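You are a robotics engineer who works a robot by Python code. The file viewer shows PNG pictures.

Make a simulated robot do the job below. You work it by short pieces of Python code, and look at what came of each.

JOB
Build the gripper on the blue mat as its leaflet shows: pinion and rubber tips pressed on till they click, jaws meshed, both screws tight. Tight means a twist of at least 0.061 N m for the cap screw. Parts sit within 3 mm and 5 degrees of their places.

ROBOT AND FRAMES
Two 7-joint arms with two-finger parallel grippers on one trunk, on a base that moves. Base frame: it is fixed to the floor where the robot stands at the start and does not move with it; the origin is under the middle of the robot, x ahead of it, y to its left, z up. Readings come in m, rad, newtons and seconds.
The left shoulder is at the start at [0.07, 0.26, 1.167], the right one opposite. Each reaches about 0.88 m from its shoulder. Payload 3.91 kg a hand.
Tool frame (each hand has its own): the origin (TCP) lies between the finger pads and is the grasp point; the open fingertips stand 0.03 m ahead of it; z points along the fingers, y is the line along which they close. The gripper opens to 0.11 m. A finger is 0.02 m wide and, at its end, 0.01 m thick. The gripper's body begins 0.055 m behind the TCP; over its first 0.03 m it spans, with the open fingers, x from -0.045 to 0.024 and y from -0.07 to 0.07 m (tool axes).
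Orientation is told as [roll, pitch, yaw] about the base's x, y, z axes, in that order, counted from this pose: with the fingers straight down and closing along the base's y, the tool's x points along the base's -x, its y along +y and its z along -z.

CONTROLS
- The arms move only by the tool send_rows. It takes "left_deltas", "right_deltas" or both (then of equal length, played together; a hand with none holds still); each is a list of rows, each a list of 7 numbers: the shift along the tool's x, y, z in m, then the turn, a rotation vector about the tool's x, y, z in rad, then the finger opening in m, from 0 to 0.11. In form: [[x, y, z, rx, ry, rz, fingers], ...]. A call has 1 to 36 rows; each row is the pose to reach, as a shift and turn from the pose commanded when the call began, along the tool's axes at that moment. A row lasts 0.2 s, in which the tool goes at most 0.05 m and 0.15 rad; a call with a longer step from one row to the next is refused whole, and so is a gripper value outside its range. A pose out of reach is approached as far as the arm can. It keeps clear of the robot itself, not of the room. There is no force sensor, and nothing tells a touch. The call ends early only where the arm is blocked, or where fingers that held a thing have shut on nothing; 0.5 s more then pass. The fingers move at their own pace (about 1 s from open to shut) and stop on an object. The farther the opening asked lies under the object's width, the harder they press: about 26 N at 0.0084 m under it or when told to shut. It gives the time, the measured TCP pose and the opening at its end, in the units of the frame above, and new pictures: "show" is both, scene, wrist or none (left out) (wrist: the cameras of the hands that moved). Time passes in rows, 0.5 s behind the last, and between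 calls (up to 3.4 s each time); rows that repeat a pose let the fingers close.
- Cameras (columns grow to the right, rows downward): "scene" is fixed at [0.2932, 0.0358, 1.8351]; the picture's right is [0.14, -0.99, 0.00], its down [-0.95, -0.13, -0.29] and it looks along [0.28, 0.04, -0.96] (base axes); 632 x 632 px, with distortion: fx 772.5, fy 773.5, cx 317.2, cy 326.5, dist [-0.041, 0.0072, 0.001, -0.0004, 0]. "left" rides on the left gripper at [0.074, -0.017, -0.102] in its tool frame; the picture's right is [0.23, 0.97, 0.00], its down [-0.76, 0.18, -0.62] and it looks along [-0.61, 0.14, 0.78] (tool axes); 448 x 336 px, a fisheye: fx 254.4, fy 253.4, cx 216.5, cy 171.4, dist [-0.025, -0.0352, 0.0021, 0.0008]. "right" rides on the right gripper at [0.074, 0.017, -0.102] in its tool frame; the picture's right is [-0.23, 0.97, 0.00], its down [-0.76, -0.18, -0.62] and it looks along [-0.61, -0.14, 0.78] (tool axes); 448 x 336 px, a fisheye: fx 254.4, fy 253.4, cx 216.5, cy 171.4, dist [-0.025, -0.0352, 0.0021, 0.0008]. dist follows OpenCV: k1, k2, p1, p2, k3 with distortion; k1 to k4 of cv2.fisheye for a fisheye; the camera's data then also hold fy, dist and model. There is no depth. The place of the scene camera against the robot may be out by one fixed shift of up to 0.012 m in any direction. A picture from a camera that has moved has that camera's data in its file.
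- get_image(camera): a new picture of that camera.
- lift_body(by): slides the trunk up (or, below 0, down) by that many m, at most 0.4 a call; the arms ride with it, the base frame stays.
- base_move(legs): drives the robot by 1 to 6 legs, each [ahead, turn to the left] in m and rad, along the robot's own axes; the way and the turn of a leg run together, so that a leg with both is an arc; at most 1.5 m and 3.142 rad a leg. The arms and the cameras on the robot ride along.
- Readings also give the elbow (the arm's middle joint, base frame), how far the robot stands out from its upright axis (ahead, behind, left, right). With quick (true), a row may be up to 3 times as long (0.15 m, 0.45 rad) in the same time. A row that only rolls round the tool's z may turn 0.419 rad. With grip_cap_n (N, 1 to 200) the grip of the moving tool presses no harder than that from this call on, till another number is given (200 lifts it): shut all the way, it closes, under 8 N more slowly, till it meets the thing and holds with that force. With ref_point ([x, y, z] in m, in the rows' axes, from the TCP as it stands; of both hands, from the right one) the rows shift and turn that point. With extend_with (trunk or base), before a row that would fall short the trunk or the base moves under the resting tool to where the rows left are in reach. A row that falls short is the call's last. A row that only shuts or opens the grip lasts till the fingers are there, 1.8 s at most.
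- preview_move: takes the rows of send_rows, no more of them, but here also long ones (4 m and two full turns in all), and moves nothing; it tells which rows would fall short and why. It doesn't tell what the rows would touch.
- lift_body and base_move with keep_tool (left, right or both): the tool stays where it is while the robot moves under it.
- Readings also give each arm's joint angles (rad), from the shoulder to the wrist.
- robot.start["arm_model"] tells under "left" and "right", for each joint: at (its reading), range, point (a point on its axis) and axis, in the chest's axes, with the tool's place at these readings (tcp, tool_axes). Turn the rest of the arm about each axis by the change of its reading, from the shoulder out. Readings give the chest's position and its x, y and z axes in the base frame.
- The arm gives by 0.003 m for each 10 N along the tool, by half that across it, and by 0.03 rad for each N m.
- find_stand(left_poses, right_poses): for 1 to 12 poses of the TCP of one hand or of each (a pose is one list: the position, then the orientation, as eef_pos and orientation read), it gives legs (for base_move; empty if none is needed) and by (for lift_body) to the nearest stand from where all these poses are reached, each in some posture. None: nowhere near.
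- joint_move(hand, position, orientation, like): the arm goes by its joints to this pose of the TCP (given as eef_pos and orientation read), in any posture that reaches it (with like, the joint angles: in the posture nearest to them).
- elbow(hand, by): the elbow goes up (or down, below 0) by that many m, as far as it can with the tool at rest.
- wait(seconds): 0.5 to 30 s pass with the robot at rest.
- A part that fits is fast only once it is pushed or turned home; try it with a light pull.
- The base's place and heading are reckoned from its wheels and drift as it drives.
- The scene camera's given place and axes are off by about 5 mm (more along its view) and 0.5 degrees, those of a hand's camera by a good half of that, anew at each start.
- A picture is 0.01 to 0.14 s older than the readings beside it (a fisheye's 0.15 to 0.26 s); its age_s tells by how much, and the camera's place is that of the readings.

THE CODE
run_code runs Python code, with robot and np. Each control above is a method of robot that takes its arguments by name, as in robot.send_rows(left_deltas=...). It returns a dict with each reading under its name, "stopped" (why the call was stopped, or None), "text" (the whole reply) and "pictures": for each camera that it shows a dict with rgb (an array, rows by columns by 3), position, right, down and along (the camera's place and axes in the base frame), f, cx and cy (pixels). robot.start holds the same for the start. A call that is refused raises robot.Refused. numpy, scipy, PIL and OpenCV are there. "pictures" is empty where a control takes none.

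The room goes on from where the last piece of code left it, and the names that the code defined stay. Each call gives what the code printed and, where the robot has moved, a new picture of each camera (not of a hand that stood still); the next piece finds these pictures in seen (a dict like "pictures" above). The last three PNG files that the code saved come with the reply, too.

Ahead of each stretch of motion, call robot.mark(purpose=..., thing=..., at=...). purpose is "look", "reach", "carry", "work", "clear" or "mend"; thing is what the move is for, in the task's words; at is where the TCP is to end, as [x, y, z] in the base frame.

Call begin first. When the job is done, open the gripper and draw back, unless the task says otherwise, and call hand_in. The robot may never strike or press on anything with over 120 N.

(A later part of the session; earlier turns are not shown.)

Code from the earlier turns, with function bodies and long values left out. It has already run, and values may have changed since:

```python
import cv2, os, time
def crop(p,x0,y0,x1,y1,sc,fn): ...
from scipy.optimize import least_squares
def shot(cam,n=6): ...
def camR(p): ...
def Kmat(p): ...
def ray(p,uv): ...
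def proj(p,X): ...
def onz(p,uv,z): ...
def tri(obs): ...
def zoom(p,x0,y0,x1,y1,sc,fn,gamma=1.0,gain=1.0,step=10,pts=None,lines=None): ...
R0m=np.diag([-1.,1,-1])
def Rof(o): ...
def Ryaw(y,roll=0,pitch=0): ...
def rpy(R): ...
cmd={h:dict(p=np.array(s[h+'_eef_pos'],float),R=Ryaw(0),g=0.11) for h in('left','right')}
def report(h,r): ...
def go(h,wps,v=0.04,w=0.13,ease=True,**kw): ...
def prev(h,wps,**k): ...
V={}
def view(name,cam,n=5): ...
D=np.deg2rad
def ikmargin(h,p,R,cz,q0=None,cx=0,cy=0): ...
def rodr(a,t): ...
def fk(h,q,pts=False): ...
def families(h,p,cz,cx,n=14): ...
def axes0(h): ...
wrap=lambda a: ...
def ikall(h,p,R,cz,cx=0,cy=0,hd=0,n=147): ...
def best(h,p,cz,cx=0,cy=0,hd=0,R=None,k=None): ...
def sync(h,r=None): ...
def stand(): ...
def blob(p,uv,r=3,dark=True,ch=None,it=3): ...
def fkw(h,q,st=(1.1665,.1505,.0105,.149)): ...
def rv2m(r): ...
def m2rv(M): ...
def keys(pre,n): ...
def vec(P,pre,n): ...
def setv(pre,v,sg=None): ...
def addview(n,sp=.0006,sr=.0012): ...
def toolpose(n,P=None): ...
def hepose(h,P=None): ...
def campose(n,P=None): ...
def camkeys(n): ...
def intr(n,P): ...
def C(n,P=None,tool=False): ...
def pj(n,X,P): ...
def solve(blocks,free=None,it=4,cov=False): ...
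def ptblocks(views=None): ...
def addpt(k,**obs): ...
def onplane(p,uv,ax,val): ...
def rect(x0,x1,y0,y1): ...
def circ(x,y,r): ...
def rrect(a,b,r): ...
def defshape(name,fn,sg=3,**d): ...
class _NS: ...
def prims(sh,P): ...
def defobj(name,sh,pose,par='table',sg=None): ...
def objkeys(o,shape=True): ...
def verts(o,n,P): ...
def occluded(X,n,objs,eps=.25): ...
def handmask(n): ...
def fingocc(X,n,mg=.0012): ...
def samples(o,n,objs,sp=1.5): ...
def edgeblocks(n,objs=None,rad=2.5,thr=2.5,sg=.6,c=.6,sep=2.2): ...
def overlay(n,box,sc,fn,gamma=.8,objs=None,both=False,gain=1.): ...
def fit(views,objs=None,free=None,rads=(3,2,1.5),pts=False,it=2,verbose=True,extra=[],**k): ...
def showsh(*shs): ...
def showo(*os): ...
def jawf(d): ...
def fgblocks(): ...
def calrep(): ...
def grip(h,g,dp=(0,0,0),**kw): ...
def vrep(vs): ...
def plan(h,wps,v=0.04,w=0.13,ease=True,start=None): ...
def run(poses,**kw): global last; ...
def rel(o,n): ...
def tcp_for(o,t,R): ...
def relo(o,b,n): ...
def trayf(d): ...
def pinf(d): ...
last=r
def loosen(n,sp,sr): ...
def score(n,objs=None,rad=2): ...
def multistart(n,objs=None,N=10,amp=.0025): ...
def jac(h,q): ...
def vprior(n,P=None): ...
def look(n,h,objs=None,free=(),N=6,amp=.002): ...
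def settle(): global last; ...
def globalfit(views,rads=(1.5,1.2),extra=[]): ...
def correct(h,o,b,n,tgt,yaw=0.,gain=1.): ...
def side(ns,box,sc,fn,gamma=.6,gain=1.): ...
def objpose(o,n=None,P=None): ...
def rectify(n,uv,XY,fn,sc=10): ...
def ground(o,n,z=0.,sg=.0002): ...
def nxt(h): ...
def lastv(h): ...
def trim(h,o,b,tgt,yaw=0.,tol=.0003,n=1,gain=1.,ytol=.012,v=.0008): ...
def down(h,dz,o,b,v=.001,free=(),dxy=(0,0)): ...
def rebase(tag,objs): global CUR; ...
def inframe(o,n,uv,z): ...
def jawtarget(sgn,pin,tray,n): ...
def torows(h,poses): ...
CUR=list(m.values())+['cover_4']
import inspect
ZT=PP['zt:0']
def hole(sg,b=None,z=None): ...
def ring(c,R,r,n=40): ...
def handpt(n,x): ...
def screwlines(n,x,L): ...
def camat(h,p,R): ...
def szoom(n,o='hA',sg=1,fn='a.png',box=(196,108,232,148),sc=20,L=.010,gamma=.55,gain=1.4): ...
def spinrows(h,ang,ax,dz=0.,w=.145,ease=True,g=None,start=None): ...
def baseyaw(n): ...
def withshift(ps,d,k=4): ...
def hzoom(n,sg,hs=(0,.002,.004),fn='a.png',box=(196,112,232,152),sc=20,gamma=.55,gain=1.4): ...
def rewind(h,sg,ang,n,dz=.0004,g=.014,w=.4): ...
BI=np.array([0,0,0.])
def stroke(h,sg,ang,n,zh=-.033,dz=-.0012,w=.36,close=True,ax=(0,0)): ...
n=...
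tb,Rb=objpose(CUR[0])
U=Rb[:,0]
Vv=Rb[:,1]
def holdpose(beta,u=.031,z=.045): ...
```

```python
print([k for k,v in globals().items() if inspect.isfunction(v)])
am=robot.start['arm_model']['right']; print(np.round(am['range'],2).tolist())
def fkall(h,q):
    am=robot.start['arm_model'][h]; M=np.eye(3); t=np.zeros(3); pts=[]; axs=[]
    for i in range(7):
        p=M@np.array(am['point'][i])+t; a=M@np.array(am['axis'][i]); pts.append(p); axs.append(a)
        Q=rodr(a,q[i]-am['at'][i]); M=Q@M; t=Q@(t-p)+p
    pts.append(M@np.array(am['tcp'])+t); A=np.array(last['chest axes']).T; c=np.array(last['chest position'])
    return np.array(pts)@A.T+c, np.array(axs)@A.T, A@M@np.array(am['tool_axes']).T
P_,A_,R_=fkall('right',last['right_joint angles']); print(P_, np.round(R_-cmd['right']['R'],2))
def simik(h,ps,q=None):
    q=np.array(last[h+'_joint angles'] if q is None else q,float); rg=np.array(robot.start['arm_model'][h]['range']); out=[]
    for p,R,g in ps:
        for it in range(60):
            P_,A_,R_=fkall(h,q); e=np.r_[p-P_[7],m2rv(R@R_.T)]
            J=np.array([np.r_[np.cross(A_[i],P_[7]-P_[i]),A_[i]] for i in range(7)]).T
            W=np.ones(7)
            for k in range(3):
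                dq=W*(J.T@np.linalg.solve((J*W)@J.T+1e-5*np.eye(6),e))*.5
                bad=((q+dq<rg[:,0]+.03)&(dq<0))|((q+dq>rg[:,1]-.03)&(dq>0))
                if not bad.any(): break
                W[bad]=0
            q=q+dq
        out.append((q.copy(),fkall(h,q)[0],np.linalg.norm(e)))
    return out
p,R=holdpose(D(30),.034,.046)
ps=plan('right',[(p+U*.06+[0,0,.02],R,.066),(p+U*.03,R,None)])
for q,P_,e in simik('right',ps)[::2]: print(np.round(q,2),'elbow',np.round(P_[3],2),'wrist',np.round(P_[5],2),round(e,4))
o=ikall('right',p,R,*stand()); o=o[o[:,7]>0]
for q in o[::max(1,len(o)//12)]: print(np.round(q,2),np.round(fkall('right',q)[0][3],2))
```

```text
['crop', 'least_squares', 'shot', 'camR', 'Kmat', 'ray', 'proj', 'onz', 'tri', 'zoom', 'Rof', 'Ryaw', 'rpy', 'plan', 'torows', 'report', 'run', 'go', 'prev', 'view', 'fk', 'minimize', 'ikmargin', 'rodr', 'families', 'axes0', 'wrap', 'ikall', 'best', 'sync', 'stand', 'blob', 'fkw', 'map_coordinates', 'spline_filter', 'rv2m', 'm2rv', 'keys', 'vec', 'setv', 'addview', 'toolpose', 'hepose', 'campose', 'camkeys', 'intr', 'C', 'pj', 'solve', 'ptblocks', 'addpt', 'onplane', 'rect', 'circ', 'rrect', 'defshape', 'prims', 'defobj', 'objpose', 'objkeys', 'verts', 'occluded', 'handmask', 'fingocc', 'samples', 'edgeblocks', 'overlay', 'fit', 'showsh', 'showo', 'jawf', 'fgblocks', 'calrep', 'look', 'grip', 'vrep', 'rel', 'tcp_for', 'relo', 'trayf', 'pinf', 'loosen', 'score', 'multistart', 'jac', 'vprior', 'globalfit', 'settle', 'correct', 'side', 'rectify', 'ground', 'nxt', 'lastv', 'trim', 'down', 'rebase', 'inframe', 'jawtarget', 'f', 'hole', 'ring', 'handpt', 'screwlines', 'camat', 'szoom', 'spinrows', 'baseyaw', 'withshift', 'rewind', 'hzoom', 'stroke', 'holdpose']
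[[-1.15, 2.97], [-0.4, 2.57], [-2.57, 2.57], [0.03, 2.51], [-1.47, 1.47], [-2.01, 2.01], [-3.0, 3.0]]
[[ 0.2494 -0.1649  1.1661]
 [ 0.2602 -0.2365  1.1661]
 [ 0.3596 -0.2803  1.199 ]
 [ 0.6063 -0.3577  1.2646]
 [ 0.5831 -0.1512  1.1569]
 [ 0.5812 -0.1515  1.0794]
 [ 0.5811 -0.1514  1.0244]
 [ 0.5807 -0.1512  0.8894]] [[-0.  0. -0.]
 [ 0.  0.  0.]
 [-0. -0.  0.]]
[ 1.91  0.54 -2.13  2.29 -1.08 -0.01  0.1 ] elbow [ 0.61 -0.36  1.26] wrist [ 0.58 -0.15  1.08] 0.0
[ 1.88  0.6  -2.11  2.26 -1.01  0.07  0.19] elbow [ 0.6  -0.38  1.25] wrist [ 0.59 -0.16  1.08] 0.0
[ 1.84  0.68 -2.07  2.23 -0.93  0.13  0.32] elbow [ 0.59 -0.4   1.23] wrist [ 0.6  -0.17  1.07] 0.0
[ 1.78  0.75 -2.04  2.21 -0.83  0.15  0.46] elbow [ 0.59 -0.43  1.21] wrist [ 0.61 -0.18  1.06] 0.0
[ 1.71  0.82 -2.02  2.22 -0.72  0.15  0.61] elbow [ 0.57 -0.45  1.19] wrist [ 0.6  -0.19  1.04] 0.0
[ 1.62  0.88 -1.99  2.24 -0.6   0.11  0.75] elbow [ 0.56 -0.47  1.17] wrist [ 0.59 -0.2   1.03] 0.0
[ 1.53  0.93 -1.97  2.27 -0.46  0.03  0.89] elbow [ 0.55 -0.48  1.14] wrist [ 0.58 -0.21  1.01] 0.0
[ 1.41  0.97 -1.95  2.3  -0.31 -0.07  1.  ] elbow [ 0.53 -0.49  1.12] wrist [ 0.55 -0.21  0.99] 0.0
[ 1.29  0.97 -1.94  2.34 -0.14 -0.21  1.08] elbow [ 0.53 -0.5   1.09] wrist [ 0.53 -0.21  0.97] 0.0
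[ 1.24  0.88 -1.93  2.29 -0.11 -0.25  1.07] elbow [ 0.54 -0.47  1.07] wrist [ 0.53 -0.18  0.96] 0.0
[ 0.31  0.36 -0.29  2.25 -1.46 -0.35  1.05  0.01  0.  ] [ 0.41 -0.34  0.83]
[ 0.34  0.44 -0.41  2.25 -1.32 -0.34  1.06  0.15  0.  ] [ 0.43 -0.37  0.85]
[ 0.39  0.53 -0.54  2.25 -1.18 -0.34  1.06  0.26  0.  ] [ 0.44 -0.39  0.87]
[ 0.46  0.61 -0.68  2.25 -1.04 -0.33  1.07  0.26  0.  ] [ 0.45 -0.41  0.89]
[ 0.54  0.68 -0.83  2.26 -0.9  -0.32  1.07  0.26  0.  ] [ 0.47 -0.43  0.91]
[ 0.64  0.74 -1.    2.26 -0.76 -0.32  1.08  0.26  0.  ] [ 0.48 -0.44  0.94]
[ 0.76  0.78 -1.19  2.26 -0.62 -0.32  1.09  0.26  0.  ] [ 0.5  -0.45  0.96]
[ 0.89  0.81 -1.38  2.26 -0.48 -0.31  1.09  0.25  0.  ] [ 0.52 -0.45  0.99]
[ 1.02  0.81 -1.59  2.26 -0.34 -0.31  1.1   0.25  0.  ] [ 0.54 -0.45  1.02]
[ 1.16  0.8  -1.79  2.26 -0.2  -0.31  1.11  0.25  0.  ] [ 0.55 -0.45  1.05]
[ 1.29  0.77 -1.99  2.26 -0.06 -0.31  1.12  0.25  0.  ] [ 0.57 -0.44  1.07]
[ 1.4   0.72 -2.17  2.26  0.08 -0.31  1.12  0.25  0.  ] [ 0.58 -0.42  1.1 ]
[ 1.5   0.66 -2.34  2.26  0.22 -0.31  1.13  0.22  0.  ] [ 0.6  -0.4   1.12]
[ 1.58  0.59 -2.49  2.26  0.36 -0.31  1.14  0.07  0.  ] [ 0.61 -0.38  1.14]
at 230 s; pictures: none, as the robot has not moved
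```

```python
pH,RH=holdpose(D(30),.034,.046); pH=pH+[-.0005,.001,0]
ps=plan('right',[(pH+U*.065+[0,0,.018],RH,.068),(pH+U*.032,RH,None)])
pts=np.array([[.074,.017,-.102],[.1,.017,-.17],[.024,.07,-.055],[.024,-.07,-.055],[0,.045,.031],[0,-.045,.031]])
print(np.round(np.min([(p+pts@R.T)[:,2] for p,R,g in ps],0),3))
robot.mark(purpose='reach',thing='rail tray of the gripper (to steady it)',at=[float(x) for x in pH])
run({'right':ps}); settle(); print(last['right_elbow'])
m=nxt('right'); look(m,'right',N=10,amp=.002)
overlay(m,(100,40,340,220),4,'a.png',both=True,gamma=.7)
```

```text
[0.849 0.86  0.869 0.869 0.846 0.846]
20 rows right t 233.9 pos [0.5406, -0.0179, 0.8614] ori [0.005, -1.048, 1.508] gap 0.0688 | err mm [-0.2  -0.69 -0.41] mrad [1.  2.4 0.9] | stopped: None
   q [1.253, 0.878, -1.95, 2.281, -0.101, -0.246, 1.072] chest z 1.1664
[0.5439, -0.4687, 1.0718]
scores [697, 696, 696, 693, 693, 693, 484, 468, 448, 222]
R60/base_5 340 0.28; R60/tray_5 141 0.24; R60/jawP_5 49 0.17; R60/jawQ_5 114 0.40; R60/cover_5 43 0.50
R60 tool [541.96 -18.27 859.57] [  0.6  -60.04  86.34] off [ 1.16 -1.06 -2.24  1.08  5.19  4.69] prior [ 0.18 -0.4  -0.17  0.85  2.9   3.19]
at 234 s; pictures: scene, right, a.png
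```

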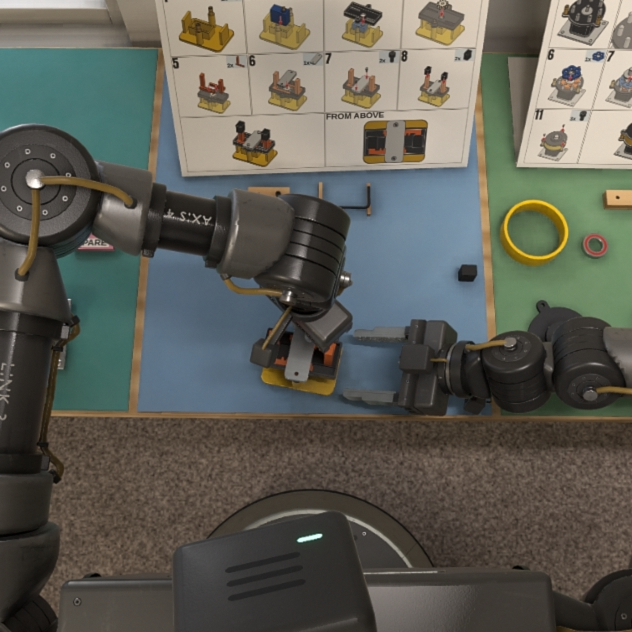

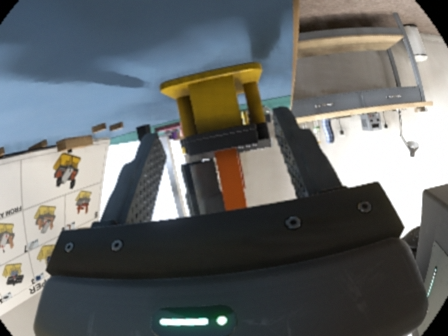

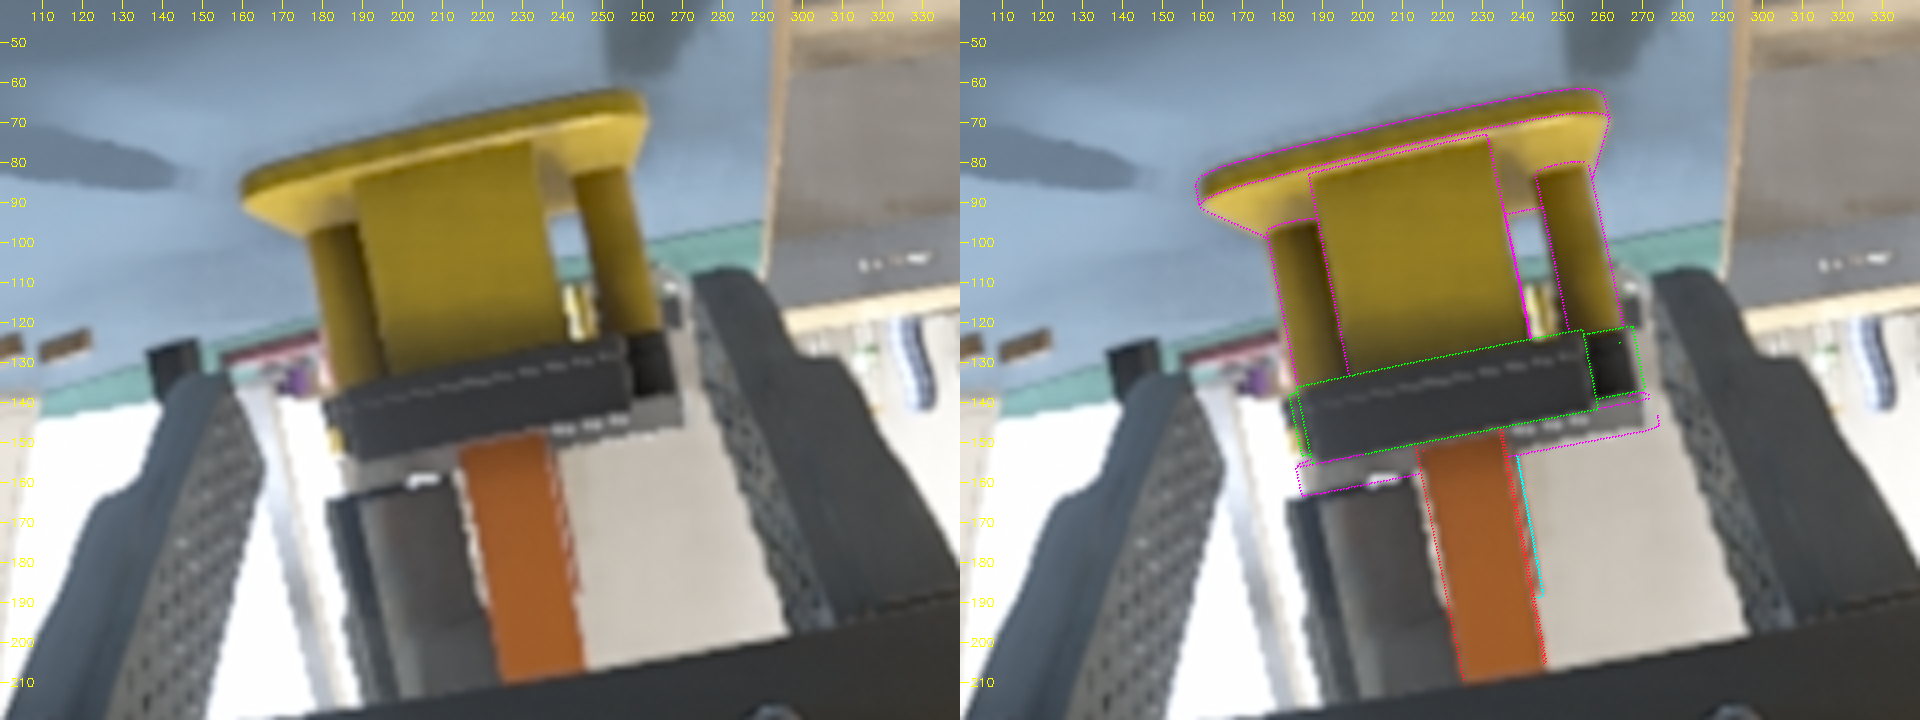

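```python
pM,_=holdpose(D(30),.034,.046); d=pM-toolpose('R60')[0]; print(d)
go('right',[(cmd['right']['p']+d,None,.058)],v=.012); settle()
m=nxt('right'); look(m,'right',N=6,amp=.0015); print(Rb.T@(pM-toolpose(m)[0])*1e3)
overlay(m,(100,40,340,220),4,'a.png',both=True,gamma=.7)
```

```text
[0.0012 0.032  0.0022]
6 rows right t 235.7 pos [0.5417, 0.0144, 0.8643] ori [0.005, -1.048, 1.508] gap 0.0577 | err mm [-0.34 -0.39  0.25] mrad [1.  2.4 0.9] | stopped: None
   q [1.253, 0.785, -1.922, 2.265, -0.113, -0.312, 1.124] chest z 1.1664
scores [680, 621, 451, 441, 430, 414]
R61/base_5 396 0.36; R61/tray_5 141 0.32; R61/jawP_5 58 0.18; R61/jawQ_5 38 0.36; R61/cover_5 62 0.46
R61 tool [542.32  12.3  863.42] [  0.58 -60.3   86.6 ] off [ 0.28 -2.49 -0.63  5.53  4.69  8.82] prior [-0.51 -0.39  1.02  0.87  1.99  2.36]
[-1.4805  0.7976 -1.6122]
at 236 s; pictures: scene, right, a.png
```

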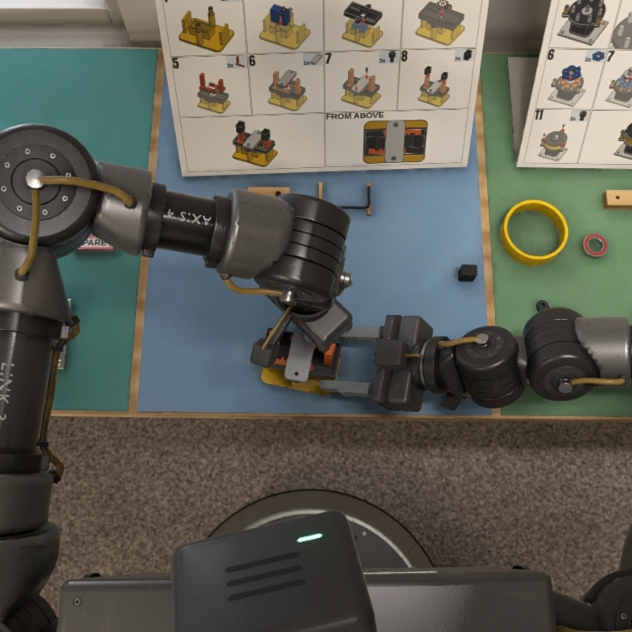

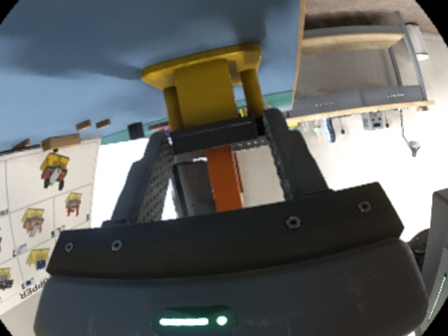

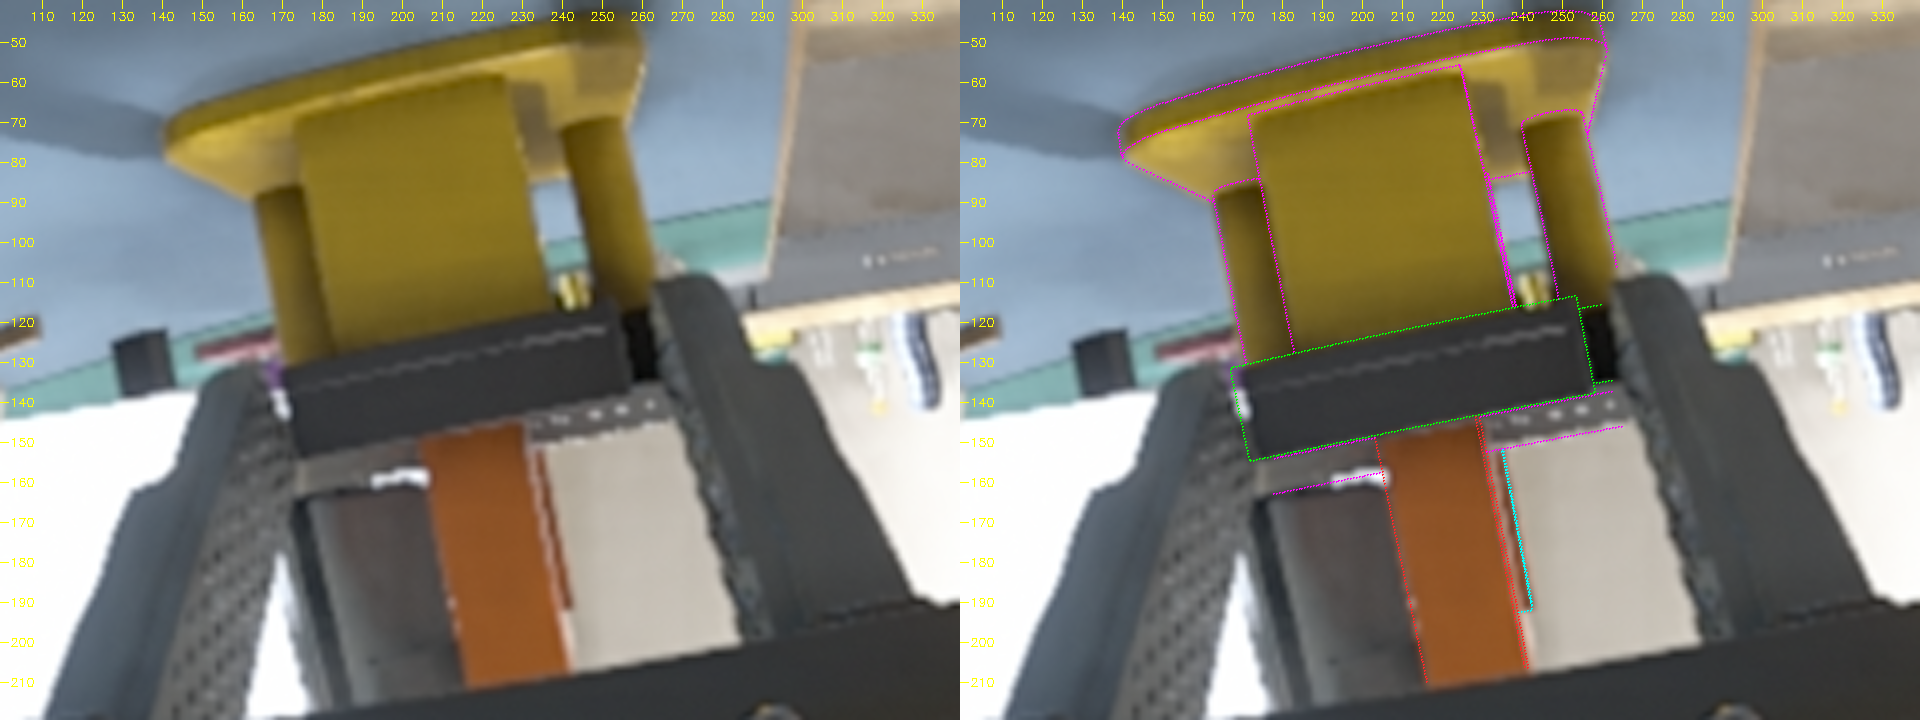

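```python
grip('right',0.0,dp=Vv*.0006); settle()
m=nxt('right'); look(m,'right',N=4,amp=.001)
n=nxt('left'); look(n,'left',N=6,amp=.0015); a,B=toolpose(n); print('hole in hand',np.round((B@R0m).T@(hole(1)-a)*1e3,2),baseyaw(n))
overlay(n,(90,0,320,170),4,'b.png',both=True,gamma=.7)
```

```text
2 rows right t 237.3 pos [0.5419, 0.0142, 0.8643] ori [0.006, -1.049, 1.507] gap 0.0481 | err mm [-0.74 -0.56  0.25] mrad [2.  2.9 0.8] | stopped: None
   q [1.251, 0.785, -1.922, 2.265, -0.113, -0.309, 1.122] chest z 1.1664
scores [610, 470, 289, 262]
R62/base_5 409 0.28; R62/tray_5 106 0.37; R62/jawP_5 55 0.53; R62/jawQ_5 34 0.46; R62/cover_5 40 0.45
R62 tool [542.77  11.91 863.34] [ -0.06 -60.26  87.3 ] off [ 0.13 -2.85 -0.71  4.57 -0.74 11.36] prior [-1.21 -0.47  0.82  1.85  3.24  3.46]
scores [991, 846, 715, 665, 650, 501]
L48/base_5 102 0.28; L48/tray_5 296 0.26; L48/jawP_5 217 0.28; L48/jawQ_5 264 0.32; L48/cover_5 117 0.25
L48 tool [578.14  72.41 895.78] [  0.09   0.36 -37.92] off [ 1.9  -1.22 -1.5   5.05  4.03  1.42] prior [-0.11  0.19 -0.12  4.61 -2.93 -1.71]
hole in hand [ -1.19  -1.05 -32.82] (array([-2.01,  1.41,  1.37]), np.float64(-0.18))
at 238 s; pictures: scene, right, b.png
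```

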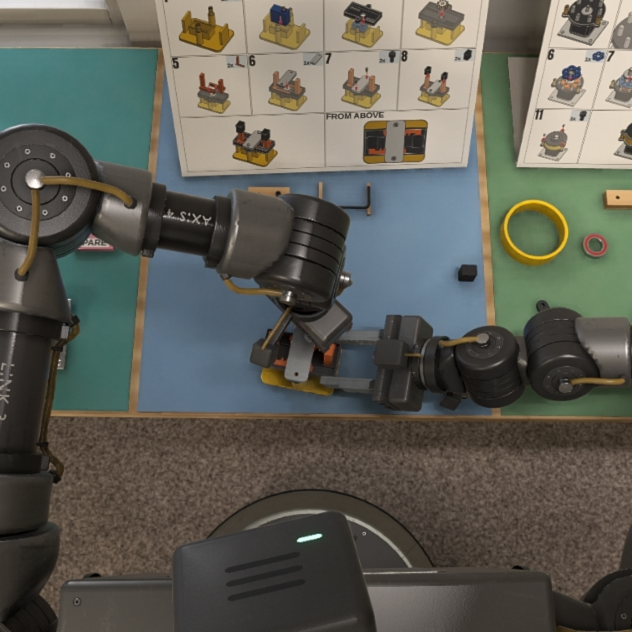

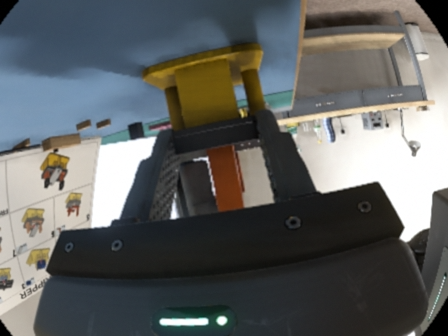

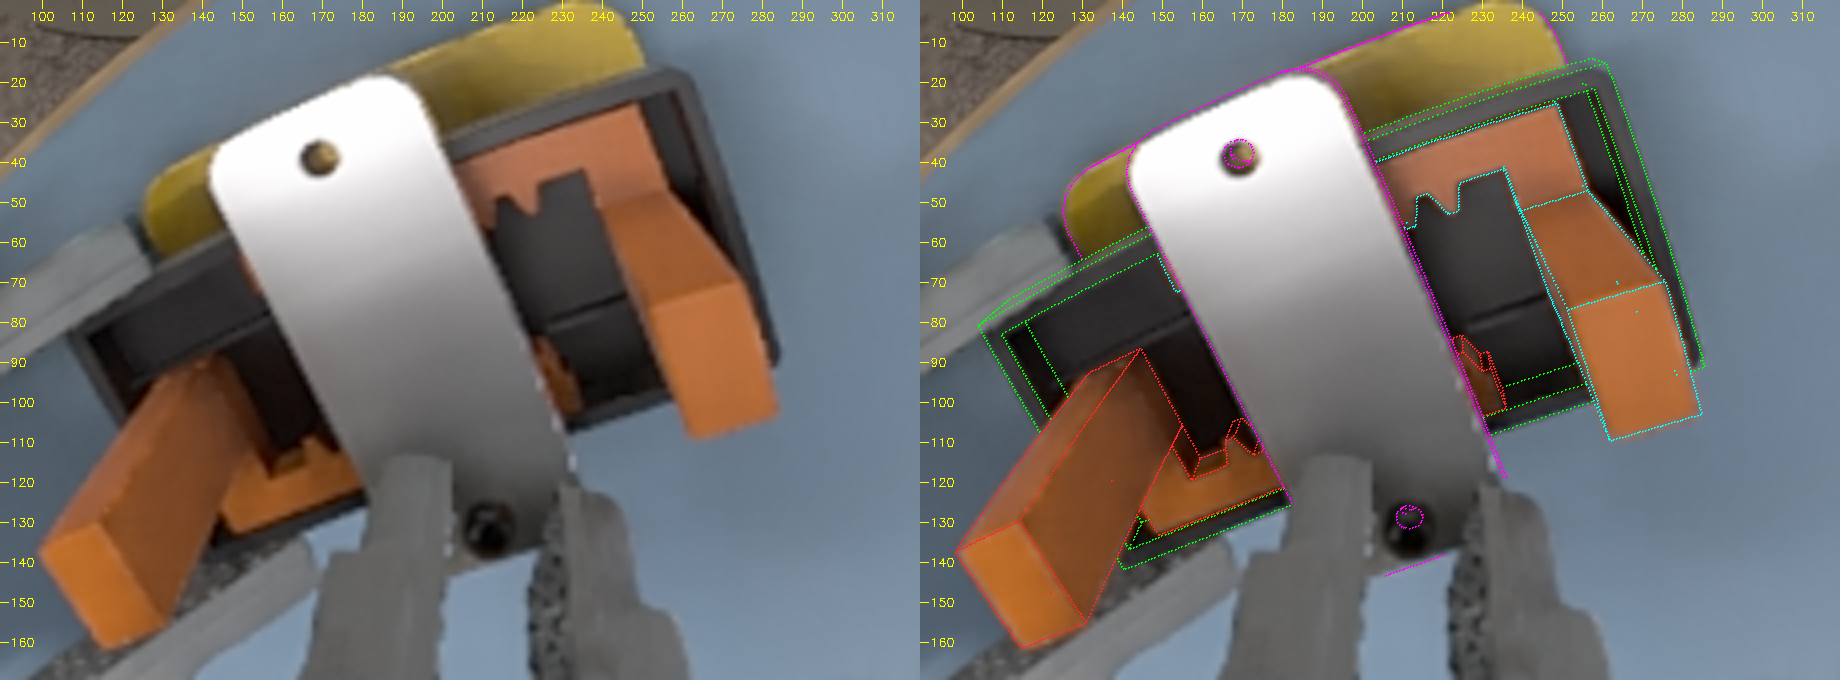

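```python
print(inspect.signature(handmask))
def twist(a,b,verbose=True):
    A,B=V[a],V[b]; g=lambda p:cv2.GaussianBlur(cv2.cvtColor(np.clip(p['f32'],0,255).astype(np.uint8),cv2.COLOR_RGB2GRAY),(0,0),.8)
    ga,gb=g(A),g(B); gb=np.clip(gb*(ga[:170].mean()/gb[:170].mean()),0,255).astype(np.uint8)
    mk=np.zeros(ga.shape,np.uint8); cv2.circle(mk,(217,171),232,255,-1)
    cv2.fillPoly(mk,[np.array([[40,172],[145,180],[172,100],[255,108],[290,205],[380,220],[400,280],[405,336],[0,336],[0,250]])],0)
    mk[:6]=0; mk[:,:6]=0; mk[:,-6:]=0
    f0=cv2.goodFeaturesToTrack(ga,400,.004,4,mask=mk); f1,st,_=cv2.calcOpticalFlowPyrLK(ga,gb,f0,None,winSize=(13,13),maxLevel=1)
    f0=f0[st[:,0]==1,0].astype(float); f1=f1[st[:,0]==1,0].astype(float); c=C(a)
    X=onz(c,f0,ZT); o=np.array(c['position']); dd=ray(c,f0); tp=toolpose(a)[0]
    Xa=onz(c,f0,ZT+.06); near=np.linalg.norm(Xa[:,:2]-tb[:2],axis=1)<.085
    arm=(np.abs(Xa[:,0]-.54)<.09)&(Xa[:,1]<.06)
    fl=(X[:,:2]-[.492,.075])@np.array([.99,.139])<0; X[fl]=onz(c,f0,0.)[fl]
    ok=(dd[:,2]<-.1)&~near&~arm; X=X[ok]; f0=f0[ok]; f1=f1[ok]
    def res(x):
        Y=(X-tp-x[:3])@rv2m(x[3:])+tp; return np.r_[((proj(c,Y)-proj(c,X))-(f1-f0)).ravel()/.12,x[:3]/.003,x[3:]/.02]
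    s=least_squares(res,np.zeros(6),loss='cauchy',x_scale=1e-3); sd=np.sqrt(np.diag(np.linalg.inv(s.jac.T@s.jac)))
    if verbose: print(a,b,ok.sum(),'move mm/mrad',np.round(s.x*1e3,2),'sd',np.round(sd*1e3,2))
    return s.x
def release(h,n,g=.014):
    grip(h,g); settle(); k=nxt(h); look(k,h,N=4,amp=.001); twist(n,k); return k
robot.mark(purpose='work',thing='first cap screw',at=[float(x) for x in cmd['left']['p']])
r=robot.preview_move(left_deltas=torows('left',spinrows('left',-D(312),(0,0),w=.3))); print(r['text'][:300])
if 'every row' in r['text']:
    n=stroke('left',1,D(312),'L48',zh=-.0328,dz=-.0008,w=.3)
    overlay(n,(100,10,330,180),4,'b.png',both=True,gamma=.7)
    k=release('left',n); hzoom(k,1)
```

```text
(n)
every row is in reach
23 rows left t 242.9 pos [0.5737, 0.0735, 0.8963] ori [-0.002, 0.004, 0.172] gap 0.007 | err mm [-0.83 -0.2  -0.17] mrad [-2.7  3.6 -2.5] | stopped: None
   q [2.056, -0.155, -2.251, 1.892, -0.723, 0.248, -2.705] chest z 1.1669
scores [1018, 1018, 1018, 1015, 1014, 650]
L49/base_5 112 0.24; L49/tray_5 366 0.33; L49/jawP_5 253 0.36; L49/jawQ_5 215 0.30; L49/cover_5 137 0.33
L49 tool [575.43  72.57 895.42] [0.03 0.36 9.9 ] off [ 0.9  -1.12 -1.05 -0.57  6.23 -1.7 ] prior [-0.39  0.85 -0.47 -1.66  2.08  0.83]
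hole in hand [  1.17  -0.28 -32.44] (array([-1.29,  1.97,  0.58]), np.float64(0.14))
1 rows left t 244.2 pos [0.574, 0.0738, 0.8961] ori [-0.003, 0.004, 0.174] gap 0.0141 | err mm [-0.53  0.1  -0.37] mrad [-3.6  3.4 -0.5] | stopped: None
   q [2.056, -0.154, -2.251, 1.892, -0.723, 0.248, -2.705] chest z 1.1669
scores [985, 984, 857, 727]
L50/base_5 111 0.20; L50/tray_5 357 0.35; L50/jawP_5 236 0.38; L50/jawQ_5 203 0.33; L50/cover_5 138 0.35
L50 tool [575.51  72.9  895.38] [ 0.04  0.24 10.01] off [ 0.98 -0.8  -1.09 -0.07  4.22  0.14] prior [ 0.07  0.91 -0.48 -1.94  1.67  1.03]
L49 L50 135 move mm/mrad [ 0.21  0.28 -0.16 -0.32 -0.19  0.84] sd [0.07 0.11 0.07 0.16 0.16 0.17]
at 245 s; pictures: scene, left, b.png, a.png
```

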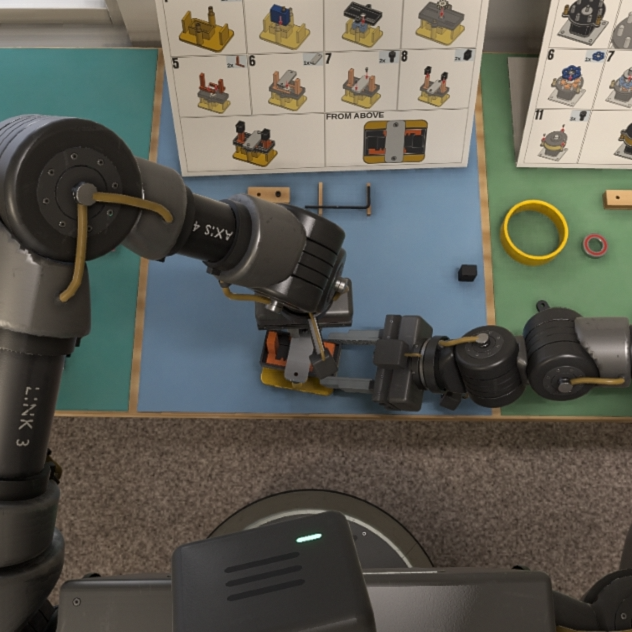

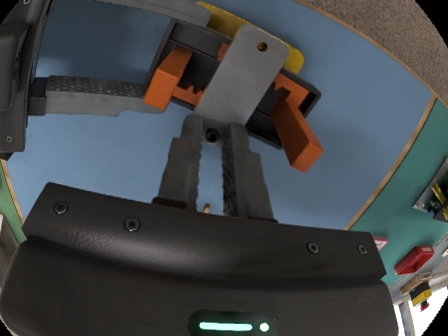

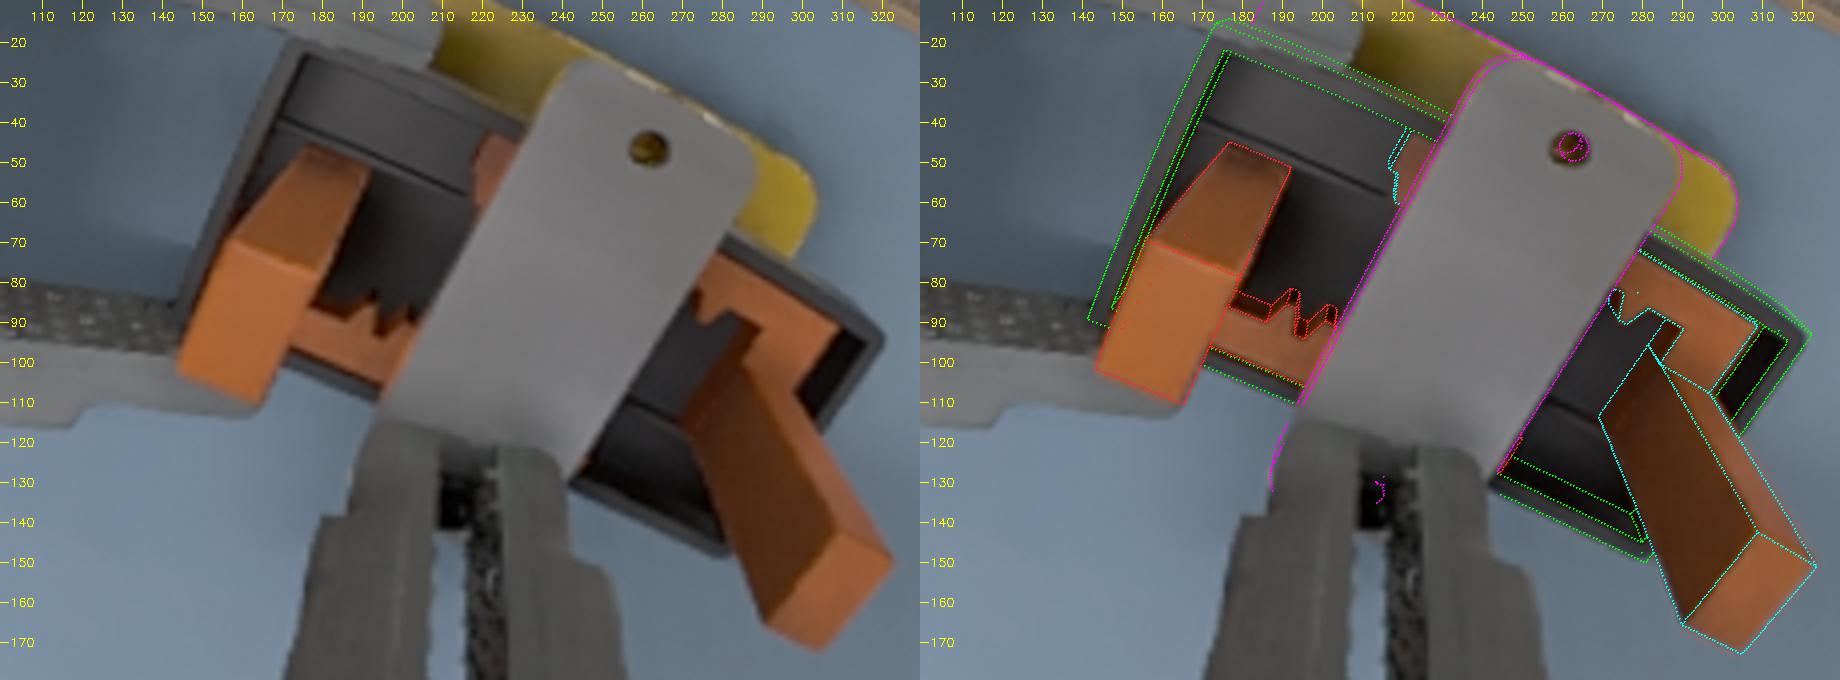

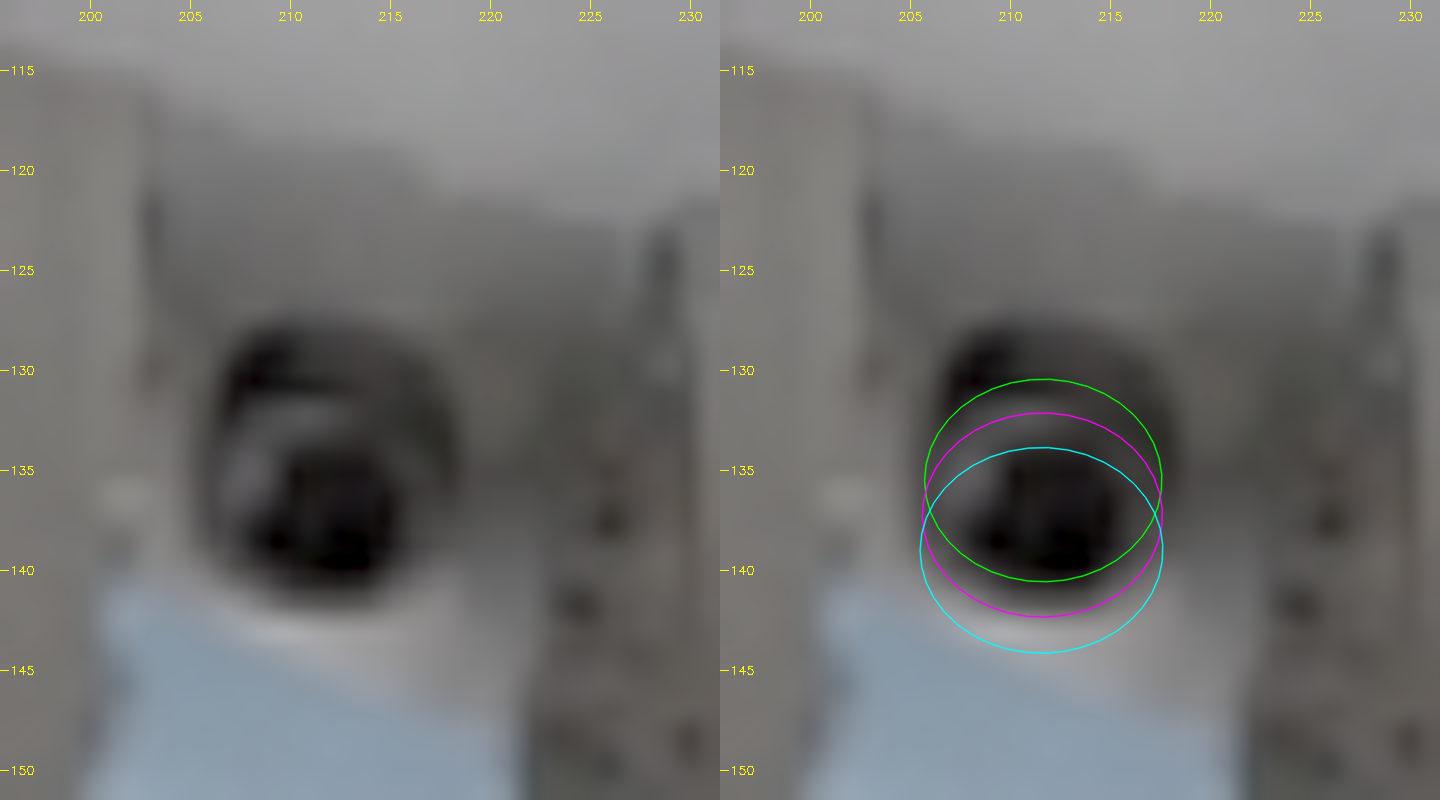

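```python
def rewind(h,sg,ang,n,dz=.0008,g=.014,w=.4):
    c=cmd[h]; d=hole(sg)-toolpose(n)[0]+BI; d[2]=dz
    st=dict(p=c['p'],R=c['R'],g=g)
    ps=([(c['p'],c['R'],g)] if c['g']<g else [])+withshift(spinrows(h,ang,(0,0),w=w,start=st),d,k=5)
    run({h:ps}); settle(); n=nxt(h); look(n,h,N=6,amp=.0015); a,B=toolpose(n); B=B@R0m
    print('hole in hand',np.round(B.T@(hole(sg)-a)*1e3,2),baseyaw(n)); return n
n=rewind('left',1,D(312),'L50'); hzoom(n,1,fn='c.png')
n=stroke('left',1,D(312),n,zh=-.0325,dz=-.0006,w=.3)
overlay(n,(100,10,330,180),4,'b.png',both=True,gamma=.7)
k=release('left',n); hzoom(k,1)
```

```text
16 rows left t 248.3 pos [0.5746, 0.073, 0.8977] ori [0.0, 0.002, -0.656] gap 0.0141 | err mm [-0.85 -0.28  0.43] mrad [1.2 1.6 7.2] | stopped: None
   q [1.808, -0.026, -1.899, 1.848, -1.187, 0.141, 2.625] chest z 1.167
scores [1118, 1113, 765, 635, 550, 486]
L51/base_5 116 0.18; L51/tray_5 379 0.27; L51/jawP_5 216 0.35; L51/jawQ_5 256 0.29; L51/cover_5 104 0.22
L51 tool [576.61  72.4  897.25] [ -0.22   0.31 -37.6 ] off [ 1.16 -0.88 -0.02  0.36  6.67  6.92] prior [-0.4   0.18  0.32 -0.82  1.45  5.24]
hole in hand [ -0.     0.09 -34.28] (array([-1.57,  1.06,  0.34]), np.float64(-0.1))
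23 rows left t 253.9 pos [0.5747, 0.0731, 0.8951] ori [-0.004, 0.001, 0.174] gap 0.007 | err mm [-0.57 -0.26  0.21] mrad [-4.1  0.3 -0.5] | stopped: None
   q [2.035, -0.143, -2.227, 1.885, -0.757, 0.241, -2.717] chest z 1.167
scores [1031, 1028, 999, 985, 984, 493]
L52/base_5 112 0.11; L52/tray_5 379 0.36; L52/jawP_5 226 0.41; L52/jawQ_5 195 0.26; L52/cover_5 143 0.25
L52 tool [575.56  72.04 895.21] [ 0.01 -0.08 10.07] off [ 0.29 -1.32  0.32  0.42 -1.32  1.24] prior [-0.68  0.36  0.52 -3.67  0.53 -0.58]
hole in hand [  0.89   0.27 -32.24] (array([-0.97,  1.68,  0.2 ]), np.float64(-0.1))
1 rows left t 255.3 pos [0.5746, 0.0728, 0.895] ori [-0.001, 0.001, 0.171] gap 0.0141 | err mm [-0.67 -0.56  0.11] mrad [-1.2  0.8 -3.5] | stopped: None
   q [2.035, -0.145, -2.227, 1.887, -0.757, 0.239, -2.719] chest z 1.167
scores [1021, 1020, 661, 430]
L53/base_5 111 0.15; L53/tray_5 357 0.35; L53/jawP_5 247 0.36; L53/jawQ_5 201 0.31; L53/cover_5 134 0.29
L53 tool [575.69  71.74 895.02] [0.07 0.07 9.89] off [ 0.43 -1.62  0.13  0.99  1.45 -1.94] prior [-0.56  0.43  0.21 -1.43  1.07 -2.37]
L52 L53 164 move mm/mrad [-0.15 -0.22 -0.19  0.63 -0.45 -3.8 ] sd [0.07 0.1  0.06 0.13 0.15 0.16]
at 256 s; pictures: scene, c.png, b.png, a.png
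```

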